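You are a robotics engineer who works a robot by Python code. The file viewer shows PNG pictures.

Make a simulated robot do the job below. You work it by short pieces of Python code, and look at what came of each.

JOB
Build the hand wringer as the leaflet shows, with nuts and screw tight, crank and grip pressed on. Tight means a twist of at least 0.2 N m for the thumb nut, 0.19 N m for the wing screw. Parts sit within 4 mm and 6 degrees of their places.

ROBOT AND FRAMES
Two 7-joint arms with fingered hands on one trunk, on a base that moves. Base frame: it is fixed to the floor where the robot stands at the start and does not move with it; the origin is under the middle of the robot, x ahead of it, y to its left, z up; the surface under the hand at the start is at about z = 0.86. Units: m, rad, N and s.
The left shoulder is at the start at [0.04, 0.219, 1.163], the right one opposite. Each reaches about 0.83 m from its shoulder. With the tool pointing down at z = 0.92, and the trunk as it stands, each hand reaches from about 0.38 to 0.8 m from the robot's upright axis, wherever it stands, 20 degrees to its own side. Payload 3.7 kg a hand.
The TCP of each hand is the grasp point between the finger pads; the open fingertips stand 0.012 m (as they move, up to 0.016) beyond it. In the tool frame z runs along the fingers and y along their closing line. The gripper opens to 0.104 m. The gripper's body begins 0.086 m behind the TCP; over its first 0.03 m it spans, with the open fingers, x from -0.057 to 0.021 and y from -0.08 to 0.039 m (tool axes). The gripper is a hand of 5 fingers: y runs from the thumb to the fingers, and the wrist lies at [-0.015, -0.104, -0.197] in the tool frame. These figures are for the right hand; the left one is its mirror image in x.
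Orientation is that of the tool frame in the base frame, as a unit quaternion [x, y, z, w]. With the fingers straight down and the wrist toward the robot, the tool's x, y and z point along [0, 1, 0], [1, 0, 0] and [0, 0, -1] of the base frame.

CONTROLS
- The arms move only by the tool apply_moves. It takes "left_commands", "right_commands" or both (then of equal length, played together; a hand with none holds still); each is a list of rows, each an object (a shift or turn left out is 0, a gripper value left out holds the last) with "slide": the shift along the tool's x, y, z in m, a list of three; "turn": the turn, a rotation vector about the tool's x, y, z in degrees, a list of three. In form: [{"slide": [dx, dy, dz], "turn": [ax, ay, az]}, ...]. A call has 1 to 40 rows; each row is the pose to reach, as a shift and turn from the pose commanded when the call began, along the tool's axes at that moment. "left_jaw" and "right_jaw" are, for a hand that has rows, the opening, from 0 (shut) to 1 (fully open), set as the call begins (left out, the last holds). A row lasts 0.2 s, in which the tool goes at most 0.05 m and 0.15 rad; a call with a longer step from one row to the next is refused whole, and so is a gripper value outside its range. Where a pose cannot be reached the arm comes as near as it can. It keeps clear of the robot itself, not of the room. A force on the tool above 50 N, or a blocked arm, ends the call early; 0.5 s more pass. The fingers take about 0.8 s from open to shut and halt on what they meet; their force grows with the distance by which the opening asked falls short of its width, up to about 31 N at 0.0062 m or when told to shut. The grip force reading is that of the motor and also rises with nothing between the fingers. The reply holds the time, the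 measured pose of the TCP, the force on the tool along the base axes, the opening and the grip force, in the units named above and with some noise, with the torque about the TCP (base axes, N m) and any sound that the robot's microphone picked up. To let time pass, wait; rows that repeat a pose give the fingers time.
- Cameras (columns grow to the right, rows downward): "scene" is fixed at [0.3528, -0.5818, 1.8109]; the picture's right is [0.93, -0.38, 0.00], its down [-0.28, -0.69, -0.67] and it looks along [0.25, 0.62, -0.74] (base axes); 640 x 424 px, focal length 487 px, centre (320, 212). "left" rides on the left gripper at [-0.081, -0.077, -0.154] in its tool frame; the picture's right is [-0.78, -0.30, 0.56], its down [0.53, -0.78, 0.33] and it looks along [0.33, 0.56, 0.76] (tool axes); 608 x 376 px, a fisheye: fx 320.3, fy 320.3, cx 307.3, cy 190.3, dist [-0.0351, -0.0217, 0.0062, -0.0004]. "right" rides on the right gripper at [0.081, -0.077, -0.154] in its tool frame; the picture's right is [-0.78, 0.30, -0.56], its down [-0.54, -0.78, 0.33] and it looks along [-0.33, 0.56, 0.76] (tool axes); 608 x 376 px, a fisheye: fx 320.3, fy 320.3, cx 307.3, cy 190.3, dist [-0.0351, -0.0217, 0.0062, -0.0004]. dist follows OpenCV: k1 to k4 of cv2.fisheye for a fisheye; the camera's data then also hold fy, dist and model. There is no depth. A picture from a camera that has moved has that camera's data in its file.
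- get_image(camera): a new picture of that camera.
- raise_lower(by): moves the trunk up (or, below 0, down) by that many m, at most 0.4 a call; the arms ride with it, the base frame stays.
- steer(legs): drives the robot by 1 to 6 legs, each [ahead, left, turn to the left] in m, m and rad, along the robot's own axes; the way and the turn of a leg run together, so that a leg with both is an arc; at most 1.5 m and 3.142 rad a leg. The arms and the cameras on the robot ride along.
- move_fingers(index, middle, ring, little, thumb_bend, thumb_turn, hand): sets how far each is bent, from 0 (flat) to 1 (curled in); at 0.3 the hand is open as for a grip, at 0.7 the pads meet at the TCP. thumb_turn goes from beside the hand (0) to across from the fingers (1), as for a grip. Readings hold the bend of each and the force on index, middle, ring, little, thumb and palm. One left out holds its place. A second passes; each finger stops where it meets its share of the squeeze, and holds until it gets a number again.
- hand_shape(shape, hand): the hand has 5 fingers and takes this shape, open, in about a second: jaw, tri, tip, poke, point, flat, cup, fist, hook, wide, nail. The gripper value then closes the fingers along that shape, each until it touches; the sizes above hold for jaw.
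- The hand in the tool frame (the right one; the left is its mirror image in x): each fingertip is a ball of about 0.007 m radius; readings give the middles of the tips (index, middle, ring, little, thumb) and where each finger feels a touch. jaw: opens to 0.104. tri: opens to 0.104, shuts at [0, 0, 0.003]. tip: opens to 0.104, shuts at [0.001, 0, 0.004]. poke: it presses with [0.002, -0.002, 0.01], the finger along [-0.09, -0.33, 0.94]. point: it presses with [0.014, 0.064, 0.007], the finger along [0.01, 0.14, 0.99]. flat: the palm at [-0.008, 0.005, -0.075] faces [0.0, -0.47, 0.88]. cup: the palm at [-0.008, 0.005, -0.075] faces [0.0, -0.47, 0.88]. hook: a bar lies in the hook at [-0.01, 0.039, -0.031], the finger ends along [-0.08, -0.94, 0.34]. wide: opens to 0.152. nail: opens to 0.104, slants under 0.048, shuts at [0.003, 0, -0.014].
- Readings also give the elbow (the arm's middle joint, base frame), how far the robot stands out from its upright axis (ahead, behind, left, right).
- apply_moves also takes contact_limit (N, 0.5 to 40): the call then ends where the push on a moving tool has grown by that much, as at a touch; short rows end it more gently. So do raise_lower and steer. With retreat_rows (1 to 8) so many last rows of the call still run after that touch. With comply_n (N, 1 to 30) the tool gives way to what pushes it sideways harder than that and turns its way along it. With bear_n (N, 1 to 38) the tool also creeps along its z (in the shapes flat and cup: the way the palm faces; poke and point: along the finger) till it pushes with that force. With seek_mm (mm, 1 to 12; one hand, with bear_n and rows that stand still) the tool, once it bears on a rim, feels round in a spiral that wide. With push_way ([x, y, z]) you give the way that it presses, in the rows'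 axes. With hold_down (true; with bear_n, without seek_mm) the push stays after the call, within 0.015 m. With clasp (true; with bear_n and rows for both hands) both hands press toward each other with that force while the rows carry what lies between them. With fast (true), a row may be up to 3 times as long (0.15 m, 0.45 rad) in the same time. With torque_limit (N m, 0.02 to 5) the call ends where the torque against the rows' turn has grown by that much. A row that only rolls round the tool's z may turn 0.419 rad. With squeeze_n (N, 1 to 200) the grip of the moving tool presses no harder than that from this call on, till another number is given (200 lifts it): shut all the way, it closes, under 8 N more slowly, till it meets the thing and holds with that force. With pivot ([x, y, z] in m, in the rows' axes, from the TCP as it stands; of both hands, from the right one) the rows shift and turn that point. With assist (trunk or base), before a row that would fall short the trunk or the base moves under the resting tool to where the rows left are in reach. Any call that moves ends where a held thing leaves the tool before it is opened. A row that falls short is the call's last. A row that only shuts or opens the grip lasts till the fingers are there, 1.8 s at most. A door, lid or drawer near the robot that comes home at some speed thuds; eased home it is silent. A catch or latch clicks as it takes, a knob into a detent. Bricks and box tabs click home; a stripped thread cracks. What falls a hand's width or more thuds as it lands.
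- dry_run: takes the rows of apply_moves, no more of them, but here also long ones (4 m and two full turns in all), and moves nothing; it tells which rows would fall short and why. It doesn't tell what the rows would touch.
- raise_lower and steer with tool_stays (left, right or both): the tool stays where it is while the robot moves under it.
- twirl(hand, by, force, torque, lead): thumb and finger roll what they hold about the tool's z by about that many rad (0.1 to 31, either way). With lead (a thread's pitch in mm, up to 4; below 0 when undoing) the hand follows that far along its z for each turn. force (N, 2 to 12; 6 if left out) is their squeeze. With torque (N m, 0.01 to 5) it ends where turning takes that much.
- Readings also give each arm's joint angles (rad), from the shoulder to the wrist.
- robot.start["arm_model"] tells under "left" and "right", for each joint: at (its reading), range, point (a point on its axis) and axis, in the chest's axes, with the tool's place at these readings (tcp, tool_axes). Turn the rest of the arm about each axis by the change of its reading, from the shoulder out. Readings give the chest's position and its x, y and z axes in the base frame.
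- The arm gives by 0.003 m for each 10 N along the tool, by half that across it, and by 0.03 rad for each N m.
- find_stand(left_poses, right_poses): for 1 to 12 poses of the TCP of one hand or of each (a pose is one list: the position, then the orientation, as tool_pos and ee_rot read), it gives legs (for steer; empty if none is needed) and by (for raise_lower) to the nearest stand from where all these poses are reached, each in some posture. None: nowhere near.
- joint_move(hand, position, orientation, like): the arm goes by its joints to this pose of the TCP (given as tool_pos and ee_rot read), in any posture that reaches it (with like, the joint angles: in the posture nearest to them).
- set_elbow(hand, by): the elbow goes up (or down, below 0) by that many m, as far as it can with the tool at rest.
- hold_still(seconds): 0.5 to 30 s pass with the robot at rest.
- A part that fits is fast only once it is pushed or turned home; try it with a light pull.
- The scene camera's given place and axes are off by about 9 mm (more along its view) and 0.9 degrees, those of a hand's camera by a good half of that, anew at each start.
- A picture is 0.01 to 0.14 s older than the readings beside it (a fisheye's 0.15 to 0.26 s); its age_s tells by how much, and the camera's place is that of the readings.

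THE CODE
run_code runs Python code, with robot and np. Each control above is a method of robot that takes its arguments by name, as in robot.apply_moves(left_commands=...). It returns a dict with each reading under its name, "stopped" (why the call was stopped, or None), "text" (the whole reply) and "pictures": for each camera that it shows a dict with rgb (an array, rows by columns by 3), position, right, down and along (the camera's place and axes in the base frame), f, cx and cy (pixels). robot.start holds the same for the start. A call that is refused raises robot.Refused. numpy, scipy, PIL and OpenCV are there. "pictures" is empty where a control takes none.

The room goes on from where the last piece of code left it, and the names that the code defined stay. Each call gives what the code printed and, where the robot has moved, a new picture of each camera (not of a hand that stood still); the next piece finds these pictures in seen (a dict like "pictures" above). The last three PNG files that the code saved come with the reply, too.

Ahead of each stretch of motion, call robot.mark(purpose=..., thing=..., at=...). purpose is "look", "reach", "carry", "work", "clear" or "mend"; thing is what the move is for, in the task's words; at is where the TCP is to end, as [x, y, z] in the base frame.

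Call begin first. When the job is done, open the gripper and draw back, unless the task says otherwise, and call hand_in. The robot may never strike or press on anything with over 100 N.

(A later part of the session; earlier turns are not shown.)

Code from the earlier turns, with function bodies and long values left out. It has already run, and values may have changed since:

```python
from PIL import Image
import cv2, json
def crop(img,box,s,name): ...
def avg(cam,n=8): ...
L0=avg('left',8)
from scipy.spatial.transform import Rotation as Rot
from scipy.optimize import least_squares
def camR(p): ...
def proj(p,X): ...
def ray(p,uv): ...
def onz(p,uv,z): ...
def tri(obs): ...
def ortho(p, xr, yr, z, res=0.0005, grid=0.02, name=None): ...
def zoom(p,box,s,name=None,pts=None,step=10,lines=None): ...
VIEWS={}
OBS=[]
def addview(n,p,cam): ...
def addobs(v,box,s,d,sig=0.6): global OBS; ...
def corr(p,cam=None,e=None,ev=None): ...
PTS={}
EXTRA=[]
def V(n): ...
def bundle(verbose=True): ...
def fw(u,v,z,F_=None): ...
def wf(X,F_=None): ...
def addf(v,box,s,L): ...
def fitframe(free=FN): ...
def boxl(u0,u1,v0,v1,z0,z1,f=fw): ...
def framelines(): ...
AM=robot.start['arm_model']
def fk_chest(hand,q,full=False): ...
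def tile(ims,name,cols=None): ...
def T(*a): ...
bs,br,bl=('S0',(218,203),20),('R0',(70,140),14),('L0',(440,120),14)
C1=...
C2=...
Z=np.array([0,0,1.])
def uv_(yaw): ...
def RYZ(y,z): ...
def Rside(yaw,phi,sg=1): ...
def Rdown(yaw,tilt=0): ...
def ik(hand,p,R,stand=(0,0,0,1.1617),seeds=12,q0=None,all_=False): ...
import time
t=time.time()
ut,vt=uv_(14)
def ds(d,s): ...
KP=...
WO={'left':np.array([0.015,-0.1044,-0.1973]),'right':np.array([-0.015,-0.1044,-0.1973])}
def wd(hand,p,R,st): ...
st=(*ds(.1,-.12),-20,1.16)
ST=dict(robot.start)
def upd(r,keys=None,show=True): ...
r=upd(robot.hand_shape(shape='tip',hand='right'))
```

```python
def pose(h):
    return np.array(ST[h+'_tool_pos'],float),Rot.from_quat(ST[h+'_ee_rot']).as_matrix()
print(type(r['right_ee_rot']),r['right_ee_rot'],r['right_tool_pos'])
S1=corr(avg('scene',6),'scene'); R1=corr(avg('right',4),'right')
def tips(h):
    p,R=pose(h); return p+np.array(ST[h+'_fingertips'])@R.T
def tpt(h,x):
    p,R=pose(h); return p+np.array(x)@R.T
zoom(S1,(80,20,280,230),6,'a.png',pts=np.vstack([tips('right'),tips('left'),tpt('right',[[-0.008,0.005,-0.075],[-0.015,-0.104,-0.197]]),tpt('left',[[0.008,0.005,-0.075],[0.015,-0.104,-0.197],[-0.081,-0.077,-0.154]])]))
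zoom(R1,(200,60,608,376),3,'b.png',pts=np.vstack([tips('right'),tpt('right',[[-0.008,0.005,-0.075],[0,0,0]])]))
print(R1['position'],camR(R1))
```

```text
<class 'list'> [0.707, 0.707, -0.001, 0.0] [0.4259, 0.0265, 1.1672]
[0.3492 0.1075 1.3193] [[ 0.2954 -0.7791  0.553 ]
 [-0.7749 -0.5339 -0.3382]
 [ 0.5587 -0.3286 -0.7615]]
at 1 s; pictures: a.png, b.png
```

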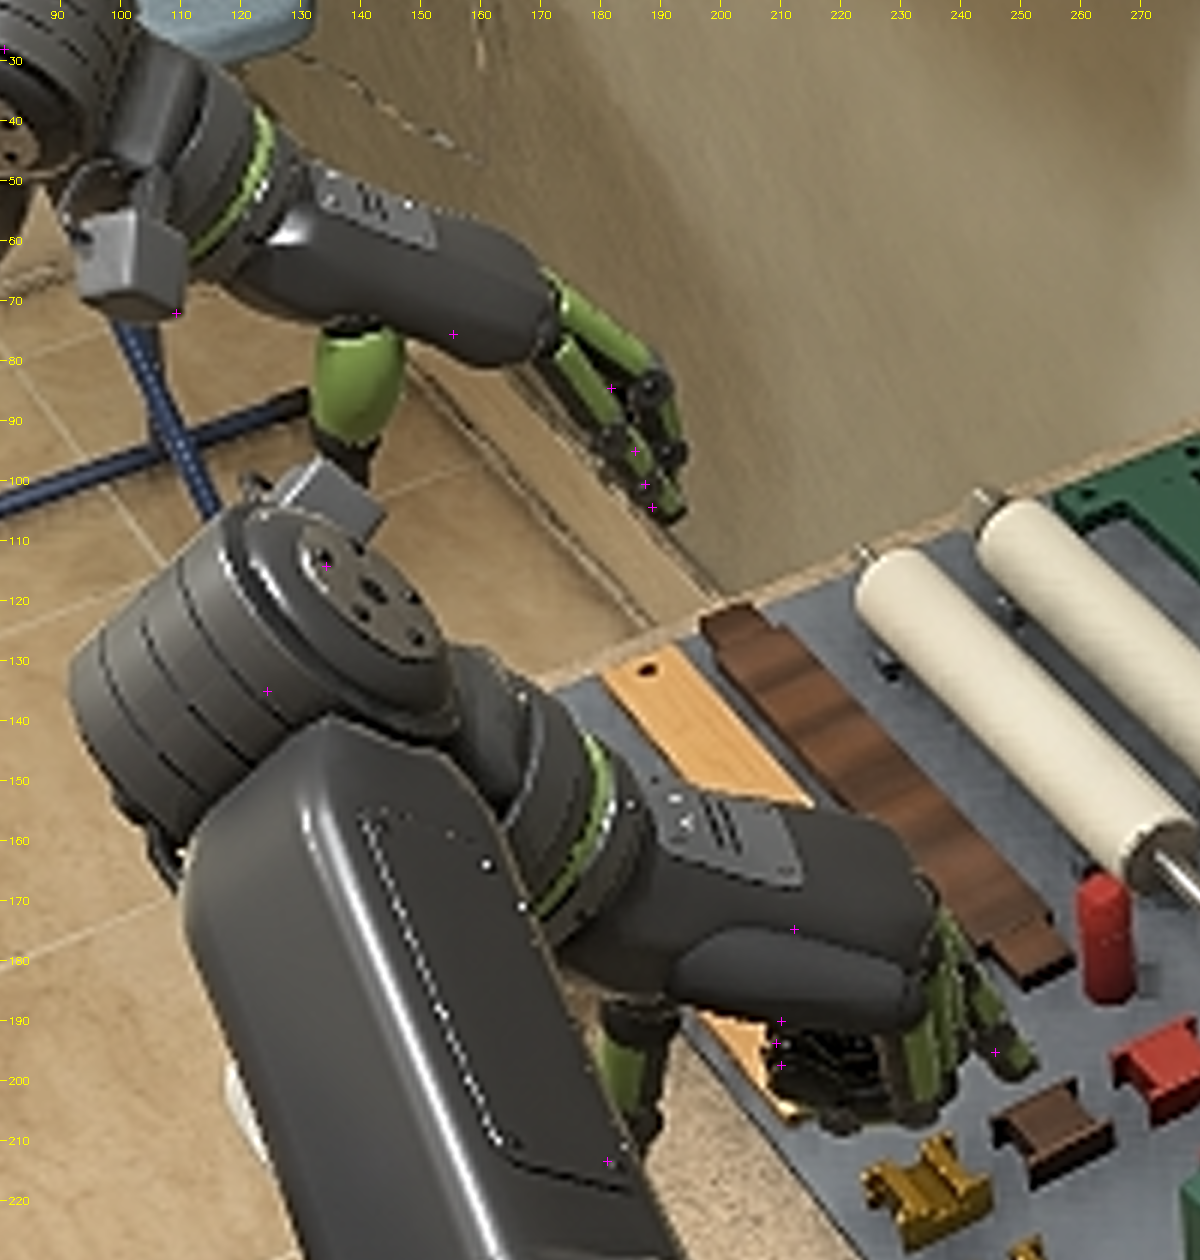

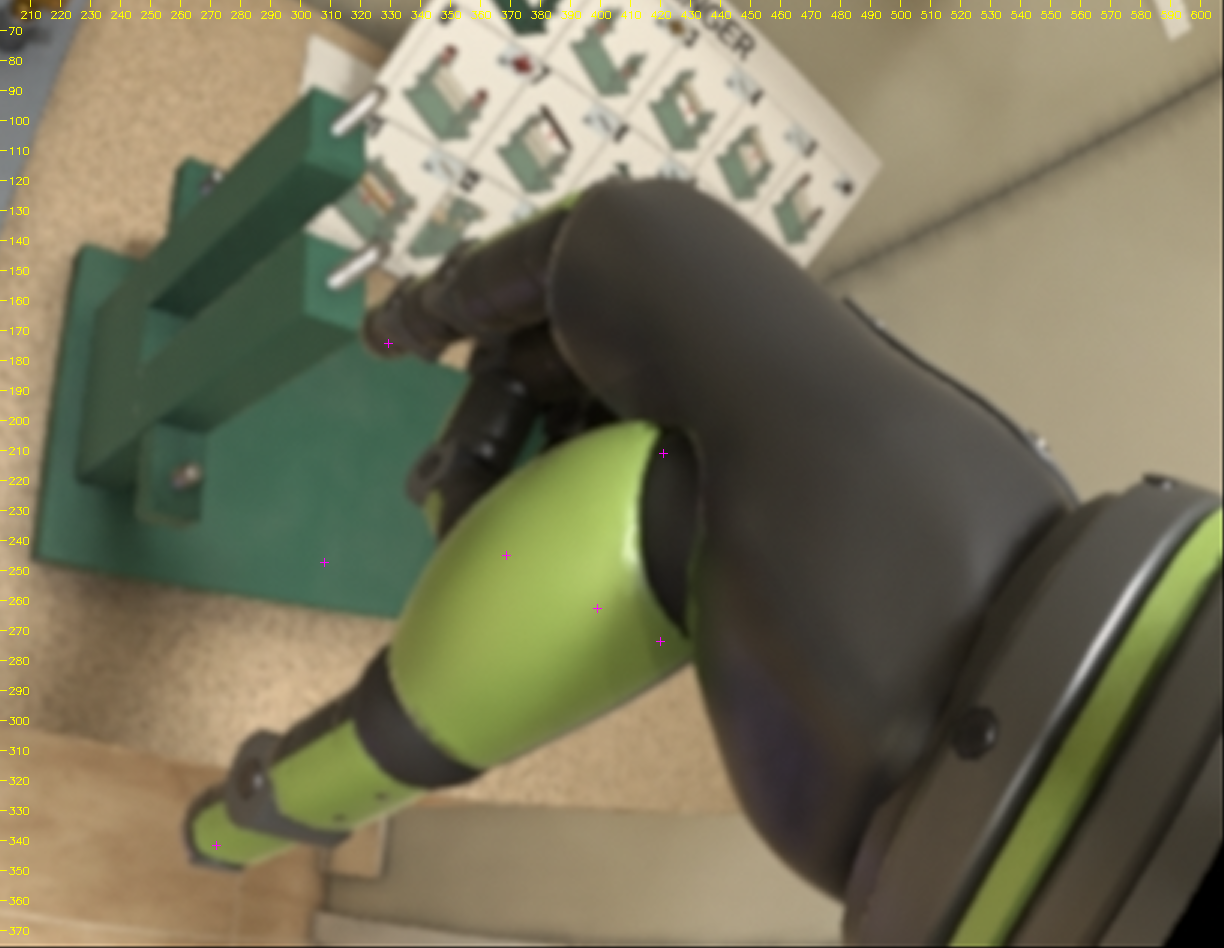

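```python
def ortho_pl(p,O,ex,ey,xr,yr,res=0.00025,grid=0.01,name=None):
    xs=np.arange(xr[0],xr[1],res); ys=np.arange(yr[0],yr[1],res)
    Xg,Yg=np.meshgrid(xs,ys)
    uv=proj(p,np.array(O)+Xg[...,None]*np.array(ex)+Yg[...,None]*np.array(ey)).astype(np.float32)
    im=cv2.remap(p['rgb'],uv[...,0],uv[...,1],cv2.INTER_CUBIC)
    if grid:
        ov=im.copy(); gx=np.arange(np.ceil(xr[0]/grid)*grid,xr[1],grid); gy=np.arange(np.ceil(yr[0]/grid)*grid,yr[1],grid)
        for x in gx: c=int(round((x-xr[0])/res)); cv2.line(ov,(c,0),(c,im.shape[0]),(0,255,255),1)
        for y in gy: c=int(round((y-yr[0])/res)); cv2.line(ov,(0,c),(im.shape[1],c),(0,255,255),1)
        im=cv2.addWeighted(ov,0.3,im,0.7,0)
        for x in gx: cv2.putText(im,'%.0f'%(x*1000),(int((x-xr[0])/res)-10,12),0,0.38,(255,255,0),1)
        for y in gy: cv2.putText(im,'%.0f'%(y*1000),(2,int((y-yr[0])/res)+4),0,0.38,(255,255,0),1)
    if name: Image.fromarray(im).save(name)
    return im
R1n=avg('right',4)
p,R=pose('right')
a=ortho_pl(R1n,p,R[:,1],R[:,2],(-0.11,0.08),(-0.16,0.03),name='a.png')
p,R=pose('left')
b=ortho_pl(L0,p,R[:,1],R[:,2],(-0.11,0.08),(-0.16,0.03))
c=ortho_pl(S1,p,R[:,1],R[:,2],(-0.17,0.09),(-0.26,0.03),name='b.png')
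tile([a,b],'a.png')
```

```text
at 1 s; pictures: b.png, a.png
```

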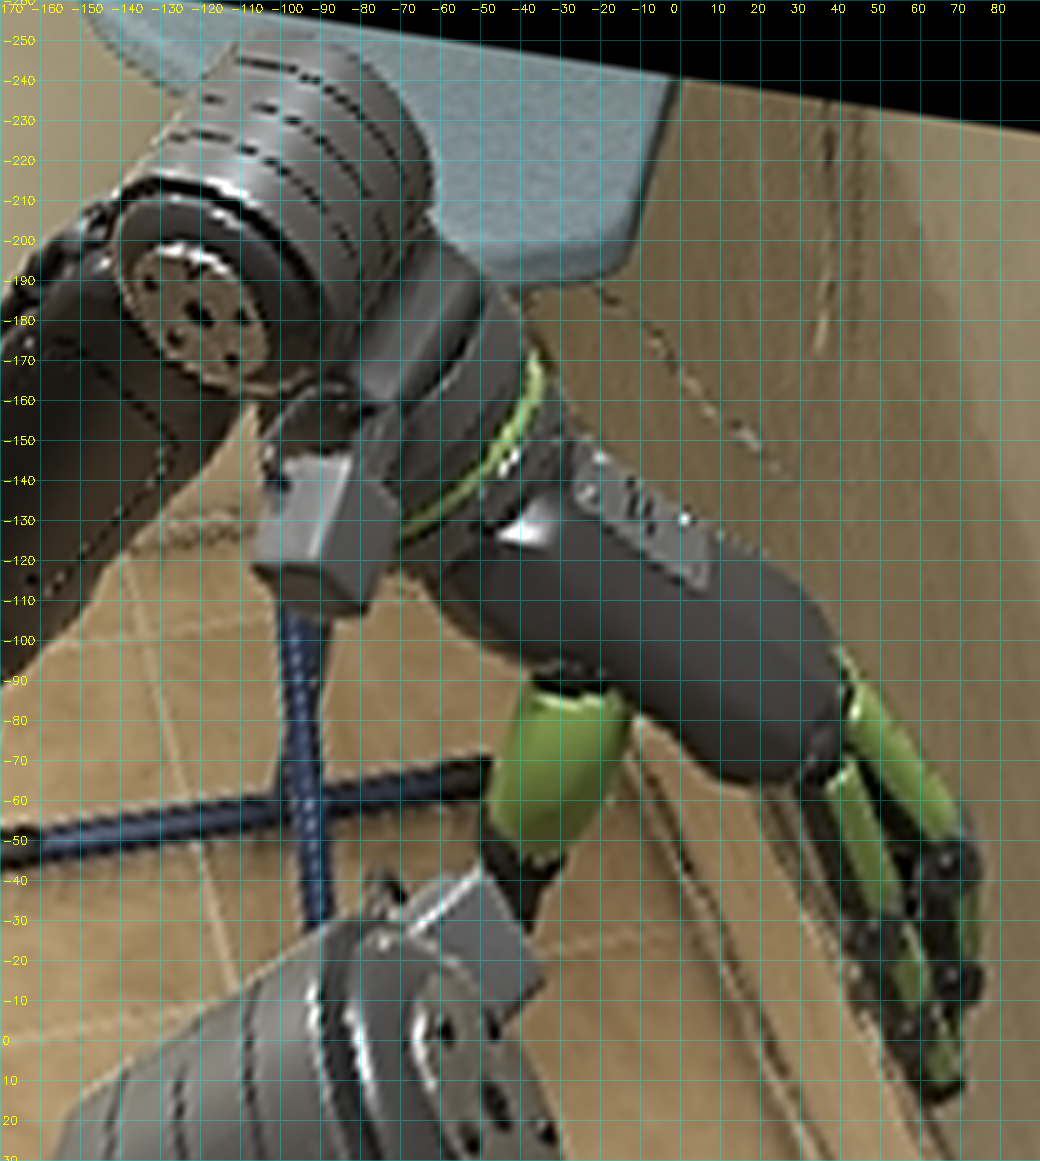

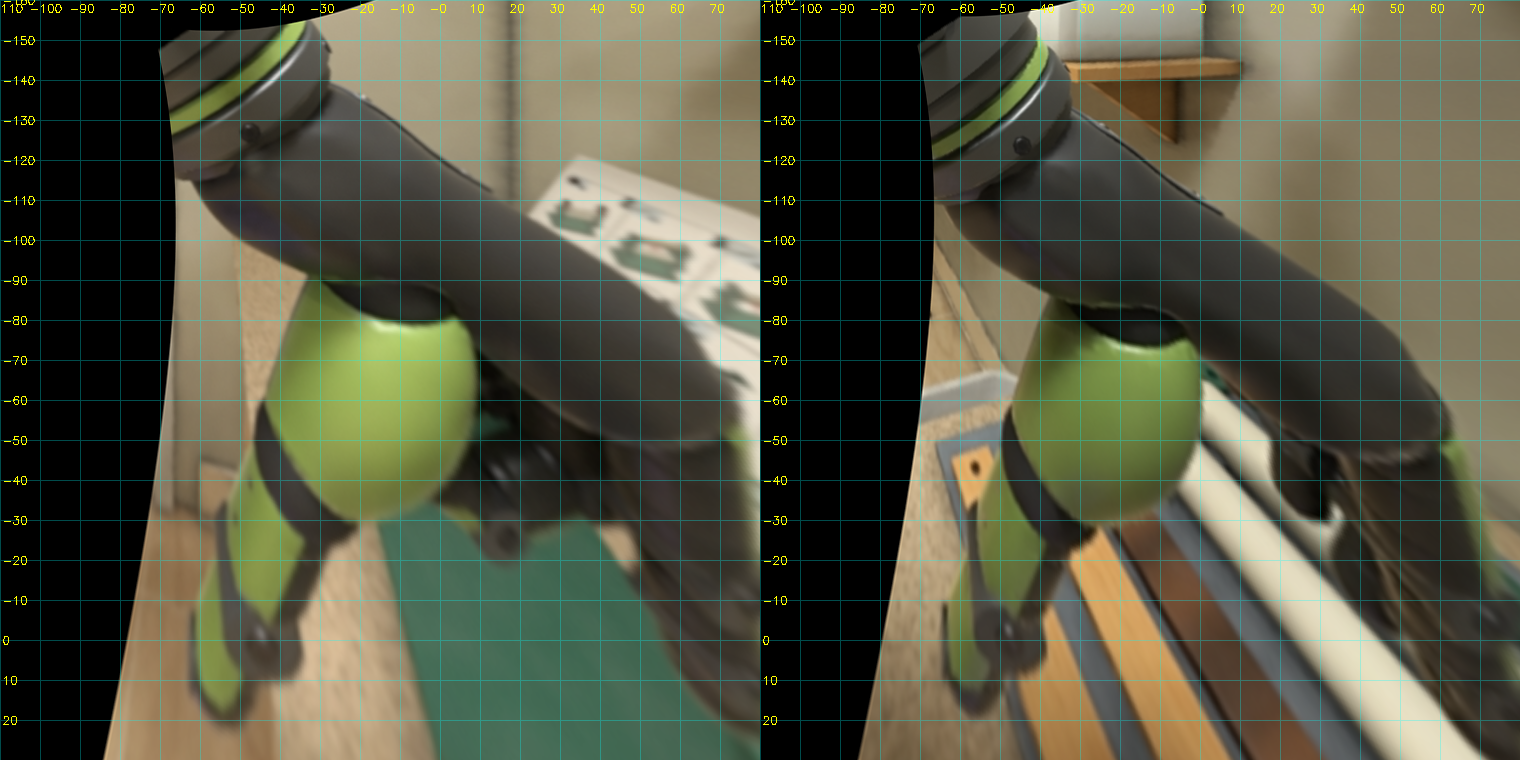

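```python
from scipy.spatial.transform import Slerp
def path(start,wps,vmax=0.04,wmax=0.13,blend=0.04,n=None,ease=True):
    Ps=[np.array(start[0],float)]+[np.array(w[0],float) for w in wps]
    Rs=[start[1]]
    for w in wps: Rs.append(Rs[-1] if w[1] is None else w[1])
    Rs=Rot.from_matrix(np.array(Rs))
    seg=[max(np.linalg.norm(Ps[i+1]-Ps[i])/vmax,(Rs[i+1]*Rs[i].inv()).magnitude()/wmax,1e-4) for i in range(len(wps))]
    s=np.concatenate([[0],np.cumsum(seg)]); sl=Slerp(s,Rs); Ps=np.array(Ps)
    def lin(t): return np.array([np.interp(t,s,Ps[:,k]) for k in range(3)])
    def at(t):
        for i in range(1,len(s)-1):
            b0=min(blend/max(np.linalg.norm(Ps[i]-Ps[i-1]),1e-6),0.5)*seg[i-1]; b1=min(blend/max(np.linalg.norm(Ps[i+1]-Ps[i]),1e-6),0.5)*seg[i]
            if blend>0 and s[i]-b0<t<s[i]+b1:
                a=(t-s[i]+b0)/b0*0.5 if t<s[i] else 0.5+(t-s[i])/b1*0.5
                return (1-a)**2*lin(s[i]-b0)+2*a*(1-a)*Ps[i]+a*a*lin(s[i]+b1)
        return lin(t)
    if n is None: n=int(np.ceil(s[-1]+(1.4 if ease and s[-1]>1.5 else 0)))
    n=max(n,1); w=np.ones(n)
    if ease and n>=4: w[0]=0.6; w[-1]=0.35; w[-2]=0.75
    ts=np.minimum(np.cumsum(w)/w.sum()*s[-1],s[-1])
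    return [(at(t),sl(t).as_matrix()) for t in ts]
def torows(start,poses):
    p0,R0=start
    return [dict(slide=[float(x) for x in R0.T@(p-p0)],turn=[float(x) for x in np.degrees(Rot.from_matrix(R0.T@R).as_rotvec())]) for p,R in poses]
def brief(h):
    print(h,'t',ST['clock'],'p',ST[h+'_tool_pos'],'F',ST[h+'_contact_force'],'M',ST[h+'_moment'],'w',ST[h+'_width'],'ff',ST[h+'_finger forces'],'q',ST[h+'_joint angles'])
def extra(r):
    L=[l for l in r['text'].split('\n') if l.split(':')[0] not in robot.start]
    if L: print('  >>',' | '.join(L))
def dry(h,wps,**k):
    st=pose(h); rows=torows(st,path(st,wps,**k)); print(len(rows),'rows')
    r=robot.dry_run(**{h+'_commands':rows}); print(r['text']); return r
def go(h,wps,jaw=None,hold=0,pk={},quiet=False,**kw):
    st=pose(h); ps=path(st,wps,**pk); ps+= [ps[-1]]*hold
    if jaw is not None: kw[h+'_jaw']=float(jaw)
    while ps:
        cur,ps=ps[:40],ps[40:]
        r=upd(robot.apply_moves(**{h+'_commands':torows(st,cur)},**kw)); st=cur[-1]
        extra(r)
        if r['stopped']: break
    if not quiet:
        p,R=pose(h); brief(h); print('  err mm',np.round((p-st[0])*1000,1),'deg',np.round(np.degrees(Rot.from_matrix(R@st[1].T).as_rotvec()),2))
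    return r
ZM=0.855
def pt(c,yaw,u=0,v=0,z=None):
    a,b=uv_(yaw); q=np.array([c[0],c[1],0.])+a*u+b*v; q[2]=z if z is not None else c[2]; return q
B2=np.array([0.5103,0.1714,0.8777]); B1=np.array([0.493,0.241,0.8779])
Rg=Rside(13.7,25,-1); g=pt(B2,13.7,0,-0.015,0.872); pre=g-0.05*Rg[:,2]+[0,0,0.03]
print(pre)
dry('right',[(pre,Rg)])
r=robot.dry_run(right_commands=torows(pose('right'),[(pre,Rg)])); print(r)
q=np.array(ST['right_joint angles'])
for p_,R_ in path(pose('right'),[(pre,Rg)]):
    o=ik('right',p_,R_,q0=q); q=o[2]; print(o[0],o[1],np.round(q,2),np.round(o[3],2))
```

```text
[0.4517 0.1571 0.9231]
18 rows
right hand would fall short: row 13, 14, 15, 16, 17, 18 (row 13: joint 5 at its end (1 is at the shoulder); short by 0.004 m and 0.035 rad; another posture of the arm reaches the last pose; with assist the robot looks for a place from which the rows are in reach)
right fingertips at the last pose, as now bent (base frame): [[0.439, 0.214, 0.923], [0.418, 0.145, 0.951], [0.418, 0.141, 0.969], [0.419, 0.14, 0.982], [0.466, 0.1, 0.924]]
{'stopped': None, 'text': 'right hand would fall short: row 1 (row 1: joint 5 at its end (1 is at the shoulder); short by 0.072 m and 0.524 rad; another posture of the arm reaches the last pose; with assist the robot looks for a place from which the rows are in reach)\nright fingertips at the last pose, as now bent (base frame): [[0.439, 0.214, 0.923], [0.418, 0.145, 0.951], [0.418, 0.141, 0.969], [0.419, 0.14, 0.982], [0.466, 0.1, 0.924]]', 'right hand would fall short': 'row 1 (row 1: joint 5 at its end (1 is at the shoulder); short by 0.072 m and 0.524 rad; another posture of the arm reaches the last pose; with assist the robot looks for a place from which the rows are in reach)', 'right fingertips at the last pose, as now bent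 (base frame)': [[0.439, 0.214, 0.923], [0.418, 0.145, 0.951], [0.418, 0.141, 0.969], [0.419, 0.14, 0.982], [0.466, 0.1, 0.924]], 'pictures': {}}
0.0 0.22 [ 1.95  0.21 -1.33  1.79 -1.82  1.79 -1.69] [ 0.33 -0.27  1.28]
0.0 0.27 [ 1.94  0.2  -1.37  1.84 -1.89  1.74 -1.74] [ 0.33 -0.27  1.28]
0.0 0.31 [ 1.92  0.19 -1.41  1.89 -1.97  1.69 -1.79] [ 0.33 -0.26  1.27]
0.0 0.36 [ 1.91  0.18 -1.46  1.93 -2.05  1.64 -1.83] [ 0.33 -0.26  1.27]
0.0 0.41 [ 1.9   0.17 -1.51  1.97 -2.13  1.59 -1.88] [ 0.34 -0.26  1.27]
0.0 0.46 [ 1.89  0.17 -1.56  2.01 -2.21  1.54 -1.92] [ 0.34 -0.25  1.26]
0.0 0.48 [ 1.87  0.16 -1.62  2.03 -2.3   1.49 -1.96] [ 0.34 -0.25  1.26]
0.0 0.46 [ 1.86  0.15 -1.68  2.06 -2.4   1.44 -2.01] [ 0.34 -0.25  1.25]
0.0 0.37 [ 1.84  0.14 -1.74  2.07 -2.49  1.38 -2.05] [ 0.34 -0.24  1.24]
0.0 0.27 [ 1.83  0.12 -1.8   2.08 -2.59  1.32 -2.09] [ 0.35 -0.24  1.24]
0.0 0.17 [ 1.81  0.11 -1.87  2.08 -2.69  1.26 -2.13] [ 0.35 -0.24  1.23]
0.0 0.07 [ 1.8   0.1  -1.93  2.07 -2.8   1.2  -2.17] [ 0.35 -0.24  1.23]
0.24 0.0 [ 2.   -0.03 -2.16  2.05 -2.86  1.07 -1.92] [ 0.33 -0.19  1.29]
1.38 0.0 [ 1.85  0.03 -2.06  2.01 -2.86  1.04 -2.22] [ 0.35 -0.21  1.24]
2.08 0.0 [ 1.31  0.22 -1.61  1.97 -2.86  1.01 -3.  ] [ 0.34 -0.27  1.08]
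2.46 0.0 [ 1.39  0.21 -1.72  1.93 -2.86  0.89 -3.  ] [ 0.35 -0.27  1.1 ]
2.8 0.0 [ 1.45  0.19 -1.8   1.89 -2.86  0.81 -3.  ] [ 0.35 -0.26  1.12]
2.97 0.0 [ 1.47  0.18 -1.83  1.88 -2.86  0.77 -3.  ] [ 0.35 -0.26  1.13]
at 1 s; pictures: scene
```

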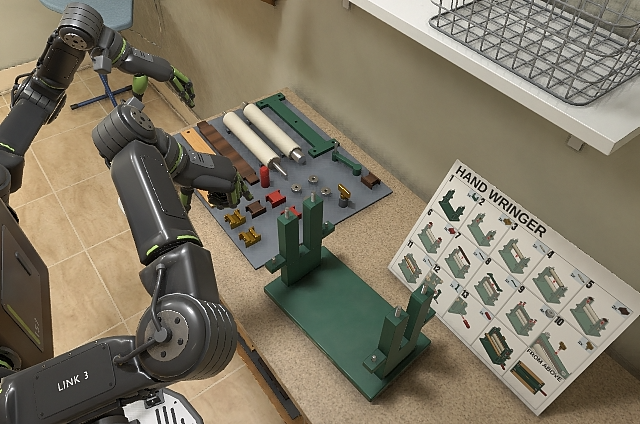

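```python
def stand():
    c=ST['chest position']; return (c[0],c[1],np.degrees(ST['robot x, y, heading'][2]),c[2])
def fkw(h,q,st=None):
    st=st or stand(); Rb=Rot.from_euler('z',st[2],degrees=True).as_matrix(); o=np.array([st[0],st[1],st[3]])
    p,R,pts,_=fk_chest(h,q,True); return Rb@p+o,Rb@R,pts@Rb.T+o
def jsim(h,q1,n=10):
    q0=np.array(ST[h+'_joint angles'])
    for a in np.linspace(0,1,n+1):
        p,R,pts=fkw(h,q0+(q1-q0)*a); print(round(a,1),'tcp',np.round(p,3),'z',np.round(R[:,2],2),'wrist',np.round(pts[5],2),'el',np.round(pts[3],2))
def track(h,q,start,wps,st=None,every=2,**k):
    ps=path(start,wps,**k)
    for i,(p_,R_) in enumerate(ps):
        o=ik(h,p_,R_,st or stand(),q0=q); q=o[2]
        if i%every==0 or i==len(ps)-1 or o[0]>0.05: print(i,o[0],o[1],np.round(q,2),'el',np.round(o[3],2),'p',np.round(p_,3))
    return q
pre=g-0.05*Rg[:,2]+[0,0,0.05]
o=ik('right',pre,Rg,stand(),q0=np.array([1.3,0.25,-1.7,1.75,0.1,-0.5,-0.1])); print(o); qpre=o[2]
jsim('right',qpre)
Rp=Rside(18.9,25,-1)
track('right',qpre,(g,Rg),[(g+[-0.02,0,0.06],Rg),(fw(-.144,-.13,1.06),Rp),(fw(.1,-.09,1.14),Rp),(fw(.144,-.015,1.12),Rp),(fw(.144,-.015,.968),Rp)])
```

```text
(np.float64(0.0), np.float64(0.57), array([ 1.2318,  0.2472, -1.6588,  1.9475,  0.0748, -0.8319, -0.0104]), array([ 0.3345, -0.2772,  1.0568]))
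0.0 tcp [0.424 0.025 1.169] z [ 0.  0. -1.] wrist [0.32 0.01 1.37] el [ 0.33 -0.27  1.29]
0.1 tcp [0.382 0.083 1.127] z [-0.26  0.25 -0.93] wrist [0.33 0.01 1.33] el [ 0.34 -0.27  1.26]
0.2 tcp [0.333 0.134 1.111] z [-0.51  0.47 -0.72] wrist [0.34 0.01 1.3 ] el [ 0.34 -0.27  1.24]
0.3 tcp [0.293 0.175 1.12 ] z [-0.66  0.65 -0.38] wrist [0.35 0.02 1.27] el [ 0.35 -0.27  1.22]
0.4 tcp [0.274 0.206 1.144] z [-0.63  0.78  0.  ] wrist [0.35 0.02 1.23] el [ 0.35 -0.27  1.2 ]
0.5 tcp [0.284 0.228 1.168] z [-0.41  0.85  0.33] wrist [0.36 0.02 1.2 ] el [ 0.35 -0.27  1.17]
0.6 tcp [0.32  0.239 1.177] z [-0.06  0.86  0.51] wrist [0.35 0.02 1.16] el [ 0.35 -0.28  1.15]
0.7 tcp [0.369 0.239 1.158] z [0.35 0.8  0.49] wrist [0.35 0.02 1.13] el [ 0.35 -0.28  1.13]
0.8 tcp [0.417 0.226 1.108] z [0.69 0.67 0.28] wrist [0.34 0.02 1.1 ] el [ 0.35 -0.28  1.1 ]
0.9 tcp [0.449 0.199 1.032] z [ 0.88  0.47 -0.06] wrist [0.32 0.02 1.07] el [ 0.34 -0.28  1.08]
1.0 tcp [0.452 0.157 0.943] z [ 0.88  0.21 -0.42] wrist [0.31 0.01 1.04] el [ 0.33 -0.28  1.06]
0 0.0 0.61 [ 1.15  0.21 -1.67  1.73 -0.02 -0.66 -0.  ] el [ 0.33 -0.26  1.03] p [0.488 0.168 0.894]
2 0.0 0.58 [ 1.29  0.32 -1.66  1.94  0.13 -0.73 -0.03] el [ 0.34 -0.3   1.07] p [0.474 0.138 0.952]
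4 0.0 0.4 [ 1.43  0.54 -1.67  2.11  0.28 -0.65 -0.06] el [ 0.32 -0.36  1.12] p [0.471 0.076 0.996]
6 0.0 0.29 [ 1.63  0.77 -1.73  2.22  0.48 -0.49 -0.14] el [ 0.28 -0.43  1.17] p [0.467 0.013 1.039]
8 0.0 0.32 [ 1.98  0.93 -2.03  2.2   0.74 -0.2  -0.29] el [ 0.23 -0.46  1.23] p [ 0.483 -0.05   1.072]
10 0.0 0.47 [ 1.81  1.1  -1.75  2.05  1.93 -0.34 -1.57] el [ 0.2  -0.49  1.2 ] p [ 0.517 -0.114  1.096]
12 0.0 0.6 [ 1.69  1.16 -1.54  1.84  2.27 -0.57 -1.95] el [ 0.18 -0.5   1.18] p [ 0.552 -0.178  1.119]
14 0.0 0.44 [ 1.65  1.12 -1.46  1.56  2.42 -0.77 -2.16] el [ 0.2  -0.5   1.18] p [ 0.593 -0.233  1.135]
16 0.0 0.37 [ 1.58  0.94 -1.42  1.22  2.49 -0.89 -2.34] el [ 0.24 -0.46  1.17] p [ 0.656 -0.25   1.115]
18 0.0 0.32 [ 1.44  0.91 -1.39  1.16  2.54 -0.86 -2.5 ] el [ 0.25 -0.46  1.14] p [ 0.667 -0.253  1.048]
20 0.0 0.27 [ 1.29  0.88 -1.36  1.12  2.59 -0.82 -2.65] el [ 0.25 -0.45  1.11] p [ 0.667 -0.253  0.981]
21 0.0 0.26 [ 1.26  0.88 -1.35  1.1   2.6  -0.82 -2.69] el [ 0.25 -0.45  1.1 ] p [ 0.667 -0.253  0.968]
at 1 s; pictures: none, as the robot has not moved
```

```python
robot.mark(purpose='reach',thing='brass bearing',at=[float(x) for x in g])
r=upd(robot.move_fingers(hand='right',index=0.49,middle=0.46,ring=0.42,little=0.42,thumb_bend=0.49))
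print(ST['right_fingertips'],ST['right_bend'],ST['right_width'],ST['right_shape'])
def quat(R): return [float(x) for x in Rot.from_matrix(R).as_quat()]
r=upd(robot.joint_move(hand='right',position=[float(x) for x in pre],orientation=quat(Rg),like=[float(x) for x in qpre]))
extra(r); brief('right'); print(ST['chest position'],ST['left_tool_pos'])
```

```text
[[0.0052, 0.0351, 0.0046], [-0.0108, 0.0299, -0.0017], [-0.0272, 0.0287, -0.0085], [-0.0375, 0.0076, -0.023], [0.0043, -0.0369, 0.0035]] [0.49, 0.55, 0.57, 0.73, 0.5, 0.98] 0.0553 fingers
right t 7.0 p [0.452, 0.1569, 0.9424] F [-0.3, -0.5, 0.2] M [-0.02, 0.02, 0.0] w 0.0553 ff [0.0, 0.1, 0.0, 0.0, 0.0, 0.0] q [1.201, 0.253, -1.63, 1.955, 0.08, -0.84, -0.049]
[0.0024, 0.0015, 1.1635] [0.3948, 0.3659, 1.1493]
at 7 s; pictures: scene, right
```

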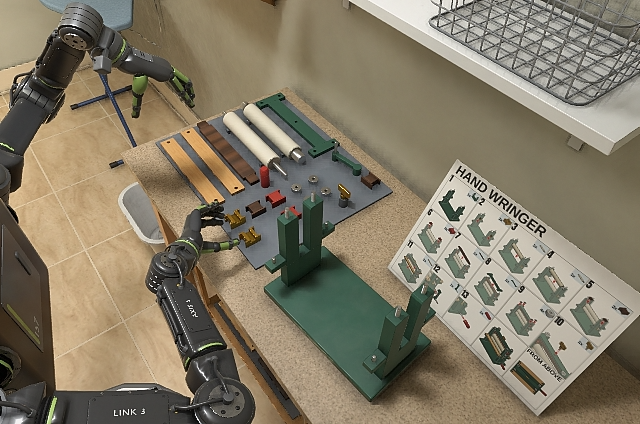

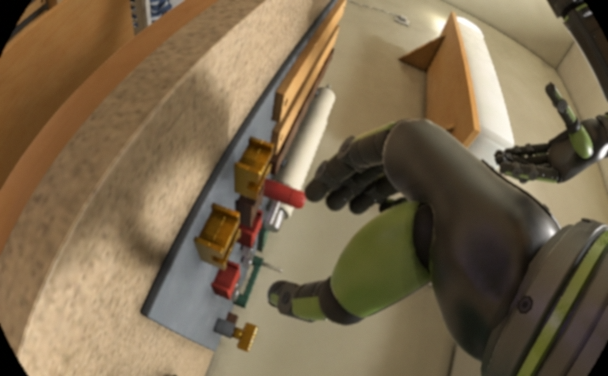

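```python
print(ST['right_fingertips'],ST['right_bend'],ST['right_width'],ST['right_shape'])
def snap(name,cam,n=4):
    addview(name,avg(cam,n),cam); VIEWS[name]['tool']={h:pose(h) for h in['left','right']}; VIEWS[name]['tips']={h:tips(h) for h in['left','right']}
    return V(name)
R2=snap('R2','right'); L2=snap('L2','left'); S2=snap('S2','scene',6)
def blockl(c,yaw,h=0.023,top=None):
    f=lambda u,v,z:pt(c,yaw,u,v,z); zt=c[2]
    return boxl(-.017,-.013,-.022,.022,zt-h,zt,f)+boxl(.013,.017,-.022,.022,zt-h,zt,f)
BL=blockl(B1,13.7)+blockl(B2,13.7)
zoom(R2,(130,80,370,360),5,'a.png',pts=np.vstack([tips('right')]+[PTS[k] for k in PTS]),lines=BL)
zoom(S2,(140,100,300,280),7,'b.png',pts=tips('right'),lines=BL)
zoom(L2,(420,60,608,300),6,'c.png',pts=tips('right'),lines=BL)
```

```text
[[0.0052, 0.0351, 0.0046], [-0.0109, 0.039, 0.0039], [-0.0263, 0.0437, 0.0], [-0.0417, 0.046, -0.0135], [0.0039, -0.0359, 0.0026]] [0.49, 0.46, 0.42, 0.42, 0.47, 0.98] 0.0553 fingers
at 7 s; pictures: a.png, b.png, c.png
```

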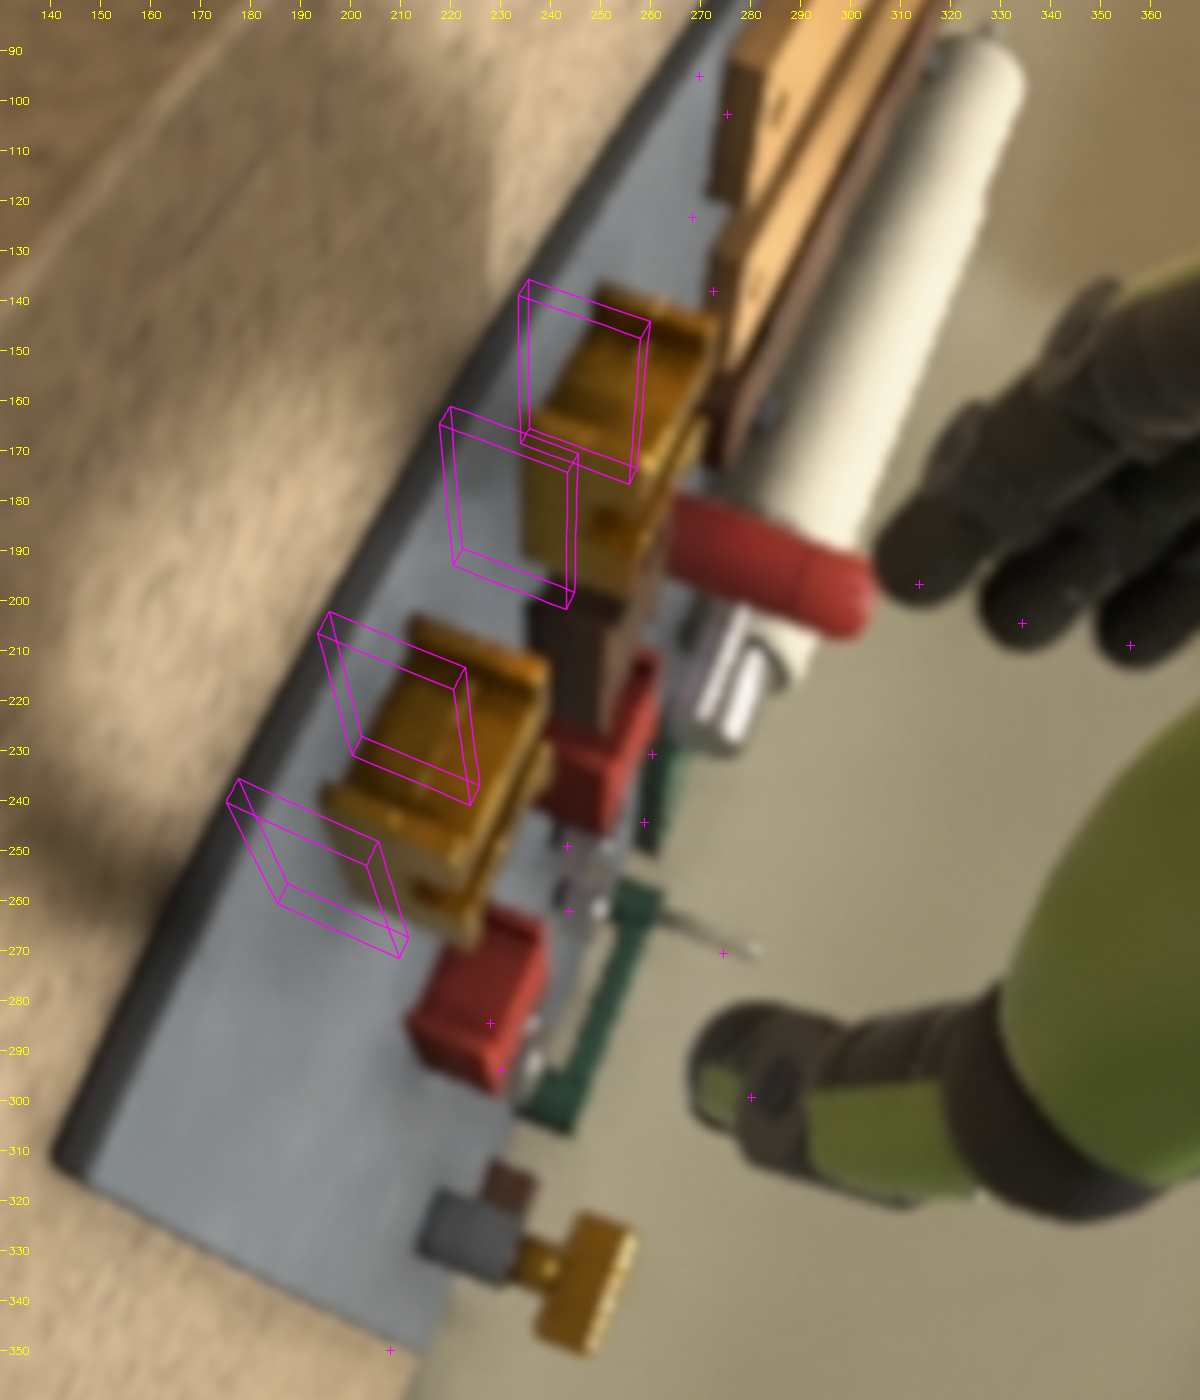

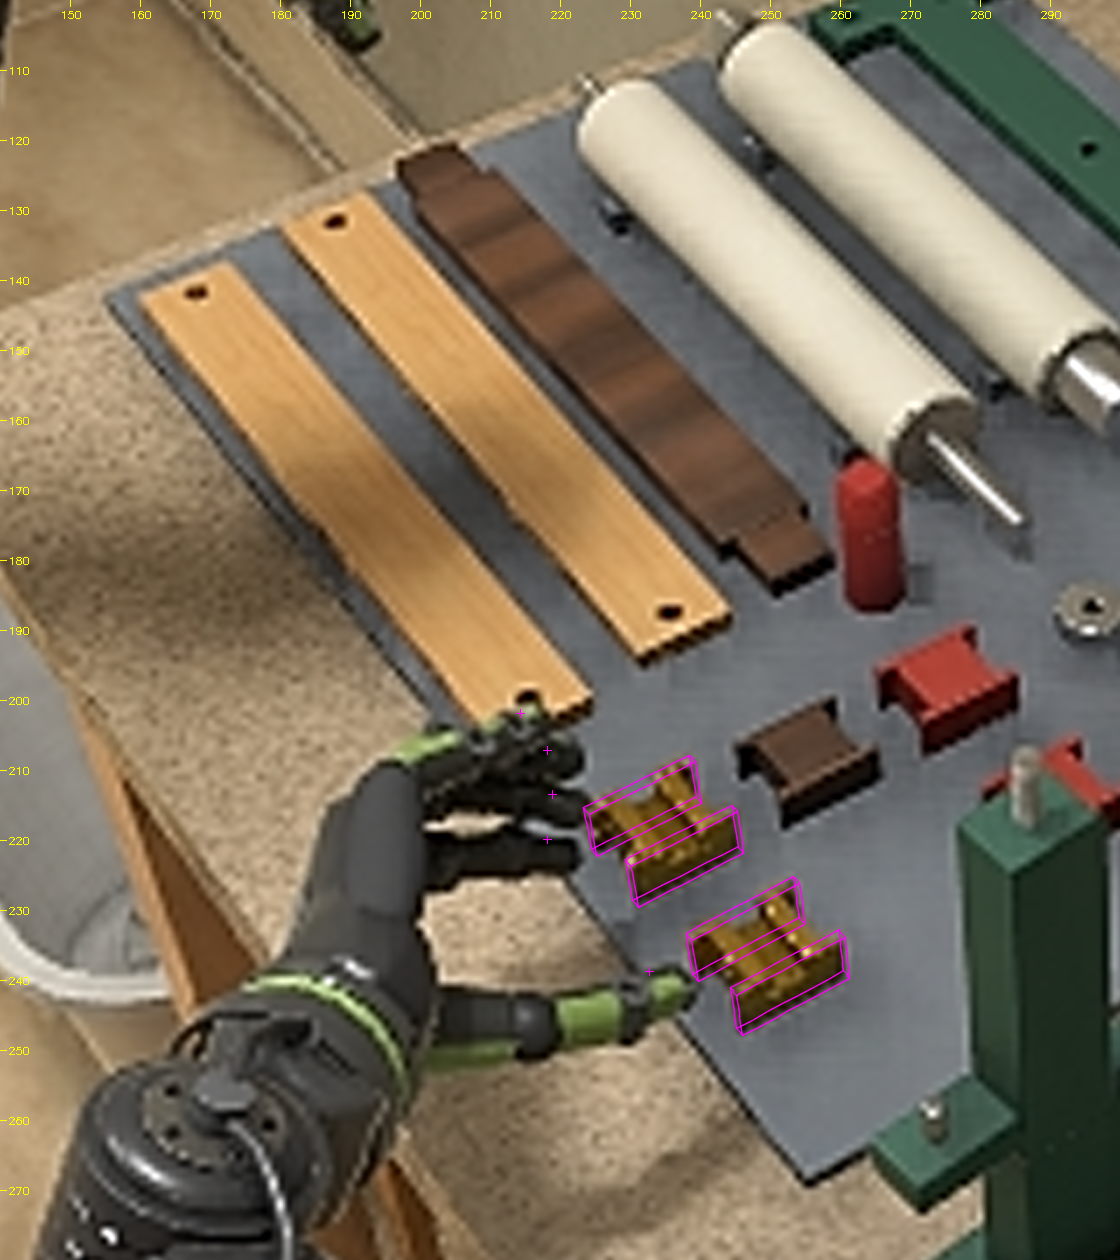

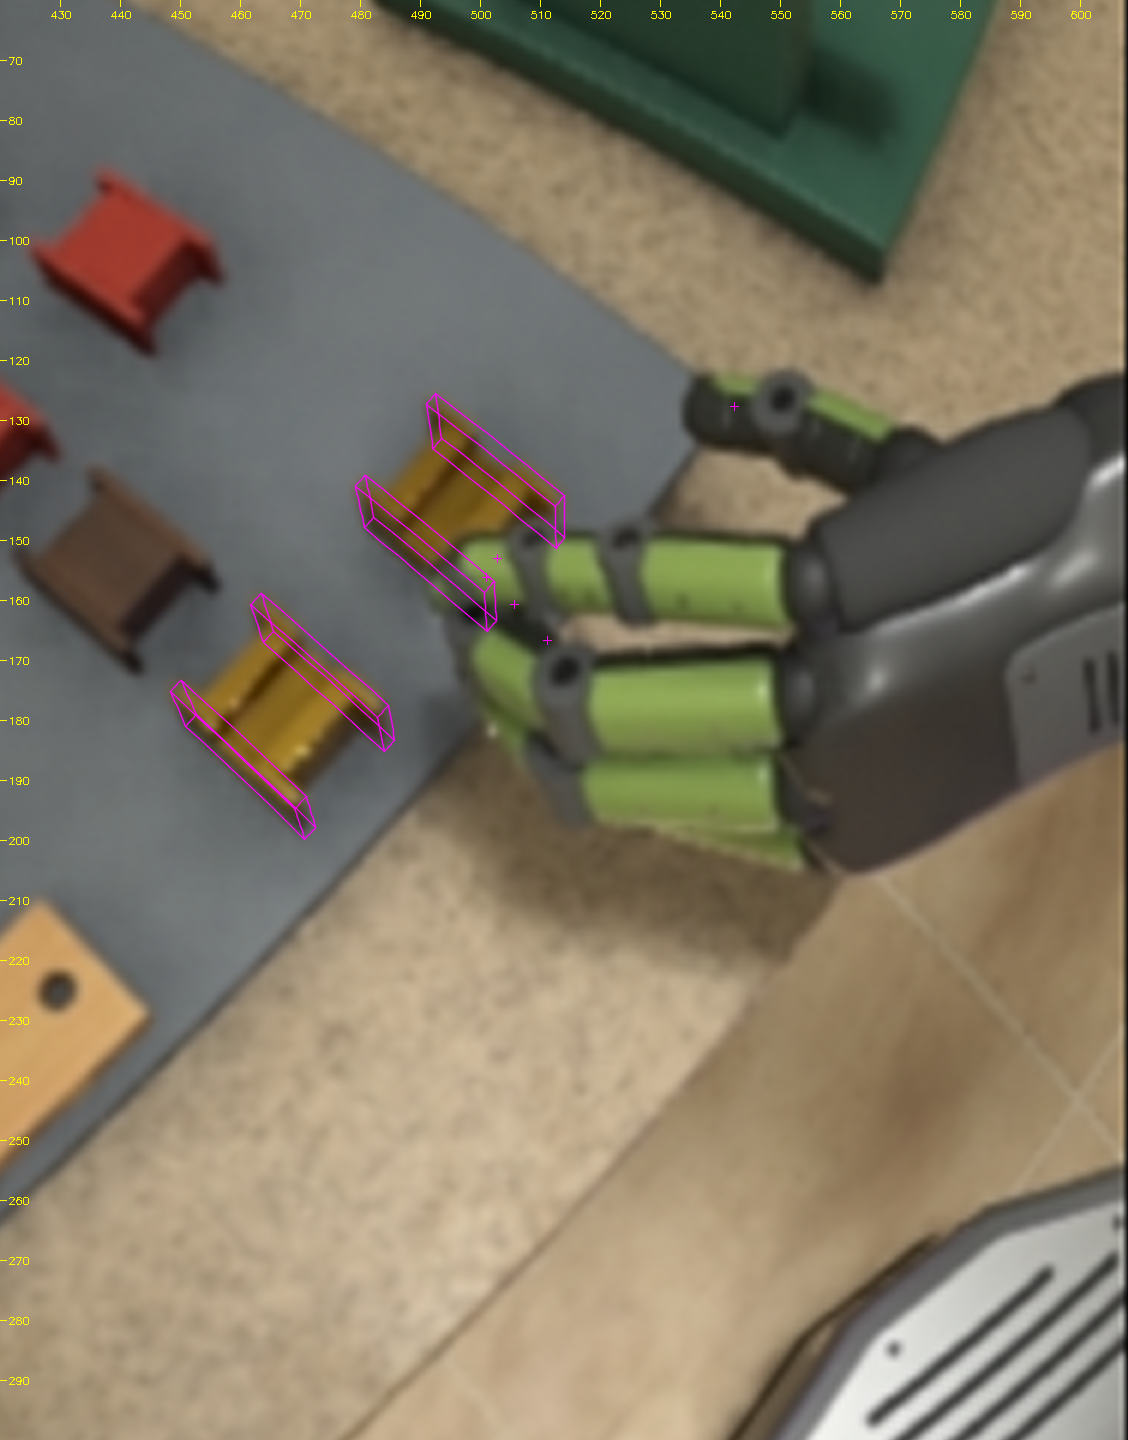

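```python
addobs('S0',(218,203),20,dict(B1NL=(103,255),B1FL=(400,100),B1FR=(542,262),B1NR=(240,412),B1NRb=(258,522),B2NL=(397,610),B2FL=(700,448),B2FR=(850,618),B2NR=(540,778),B2NRb=(556,893)))
addobs('R0',(70,140),14,dict(B1NL=(80,447),B1FL=(240,88),B1FR=(507,190),B1NR=(352,580),B1NRb=(360,632),B2NL=(667,700),B2FL=(805,315),B2FR=(1097,427),B2NR=(968,812),B2NRb=(952,860)))
addobs('L0',(440,120),14,dict(B1NL=(415,1045),B1FL=(113,772),B1FR=(333,540),B1NR=(618,803),B1NRb=(625,885),B2NL=(848,535),B2FL=(548,295),B2FR=(745,75),B2NR=(1028,315),B2NRb=(1028,412)))
addobs('R2',(130,80),5,dict(matNR=(88,1180),matFR=(430,1357),B2NL=(550,660),B2NRb=(316,800),B2FR=(480,948),B1NL=(722,318),B1NRb=(518,425),cpin=(760,950),b1NR=(738,62)),sig=0.8)
addobs('S2',(140,100),7,{})
addobs('S0',(140,100),7,dict(b1hL=(195,292),b2hR=(669,611),b2hL=(335,221),matNL=(103,297)))
addobs('L0',(260,0),4,dict(b1hL=(139,1366),matNL=(133,1455)))
KN=[]   # known world points (fingertips): view, X, uv, sigma
def addkn(v,box,s,X,uv,sig): KN.append((v,np.array(X),np.array([box[0]+uv[0]/s,box[1]+uv[1]/s]),sig))
tr=VIEWS['R2']['tips']['right']; tl=VIEWS['R2']['tips']['left']
for i,uv in[(0,(922,555)),(1,(1027,601)),(2,(1143,619)),(4,(745,1065))]: addkn('R2',(130,80),5,tr[i],uv,2.0)
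for i,uv in[(0,(562,848)),(2,(563,755)),(4,(675,990))]: addkn('S0',(140,100),7,tr[i],uv,1.5)
for i,uv in[(3,(485,565)),(4,(715,410))]: addkn('L0',(420,60),6,tr[i],uv,1.5)
addkn('L0',(260,0),4,tl[0],(140,682),2.5); addkn('L0',(260,0),4,tl[4],(352,1358),2.5)
EXTRA.append(lambda P,C:np.concatenate([(proj(corr(VIEWS[v],e=C[VIEWS[v]['cam']]),X)-uv)/s for v,X,uv,s in KN]))
bundle(); print()
for v,X,uv,s in KN: print(v,np.round(proj(V(v),X)-uv,1),end=' ')
fitframe()
```

```text
scene [-5.9232  2.079  26.9735] [-0.2596  1.4375 -0.0936]
left [-1.0812 -0.1333 -5.2247] [ 0.0089 -0.0517  0.0123]
right [-0.555   4.2456 -0.4296] [-0.1733  0.1079  0.1556]
rms 0.32959305051437054 []
matNR [489.3  85.2 866.8]; matFR [902.2 186.4 866.7]; b1hR [460.2 318.9 878.7]; b1NR [445.2 303.6 871.2]; b1FR [482.1 311.9 877.7]; tNR [767.4 398.9 879.6]; tFR [831.9 414.  879.6]; nA [666.1 281.2 883.8]; nB [719.6 294.2 883.8]; nC [732.6 241.  883.7]; sLN [ 547.5   14.9 1119.9]; sLF [ 610.2   36.9 1119.9]; pLN [511.8   3.7 996.3]; pLF [647.7  51.5 996.3]; cpin [812.8 357.6 929.2]; bLN [488.7  21.5 880.1]; bLF [656.4  76.4 880.1]; b2hR [520.4 342.6 878.7]; nD [678.8 228.2 883.8]; B1NL [462.3 248.9 890.3]; B1FL [504.  259.4 890. ]; B1FR [511.8 226.7 890.7]; B1NR [470.2 217.  889.1]; B1NRb [471.3 217.7 868.1]; B2NL [478.8 180.9 890.2]; B2FL [520.5 191.6 889.9]; B2FR [527.8 159.  890.8]; B2NR [487.1 149.  889.4]; B2NRb [487.6 149.4 868.3]; b1hL [394.1 588.2 881. ]; matNL [359.8 612.6 870.6]; 
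R2 [0.6 1.5] R2 [0.1 0.1] R2 [-1.7  0.9] R2 [3.4 0.6] S0 [0.1 0.6] S0 [-0.  1.] S0 [-1.  -0.4] L0 [-1.3 -0.1] L0 [0.2 0.3] L0 [0.7 1.6] L0 [-1.3 -1.8] rms 0.591863659146797 [('R0', '-Lb,-Wb,zb', array([ 1.7, -0.7])), ('R0', '-uc-t,vo,zt', array([-0.8,  1.6])), ('R0', '-uc-t,vs,zt', array([ 0.7, -1.8])), ('R0', '-uc-t,-vo,zb', array([-1.8,  1.7]))]
{'cx': 624.4, 'cy': -106.1, 'yaw': 18.8, 'zb': 882.7, 'Lb': 163.7, 'Wb': 88.3, 'uc': 140.0, 't': 11.6, 'vs': 15.6, 'vo': 48.0, 'zt': 1093.4, 'zs': 960.4, 'zk': 982.8, 'vk': 87.4, 'zst': 1119.5, 'vst': 32.8, 'zp': 996.8, 'vp': 71.7}
at 7 s; pictures: none, as the robot has not moved
```

```python
import inspect
OBS=[o for o in OBS if o[1]!='b1NR']
def blk(n):
    C={k:PTS[n+k] for k in['NL','FL','FR','NR']}
    c=np.mean(list(C.values()),0); dv=(C['FL']+C['FR']-C['NL']-C['NR'])/2; du=(C['NR']+C['FR']-C['NL']-C['FL'])/2
    print(n,'c',c,'Lv',np.linalg.norm(dv),np.degrees(np.arctan2(dv[1],dv[0])),'Lu',np.linalg.norm(du),np.degrees(np.arctan2(du[0],-du[1]))); return c
bundle(False)
B1=blk('B1'); B2=blk('B2')
def blockl(c,yaw,h=0.022):
    f=lambda u,v,z:pt(c,yaw,u,v,z); zt=c[2]
    return boxl(-.0165,-.0128,-.0215,.0215,zt-h,zt,f)+boxl(.0128,.0165,-.0215,.0215,zt-h,zt,f)
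BL=blockl(B1,13.7)+blockl(B2,13.7)
zoom(V('R2'),(170,120,320,300),7,'a.png',pts=np.vstack([tips('right')]),lines=BL)
```

```text
B1 c [0.4871 0.2382 0.8904] Lv 0.042799176888351435 13.515847490271941 Lu 0.0332881959365413 13.684907727527925
B2 c [0.5036 0.1703 0.8901] Lv 0.04252535335979561 14.02484375941026 Lu 0.03324036992494741 13.574785040126226
at 7 s; pictures: a.png
```

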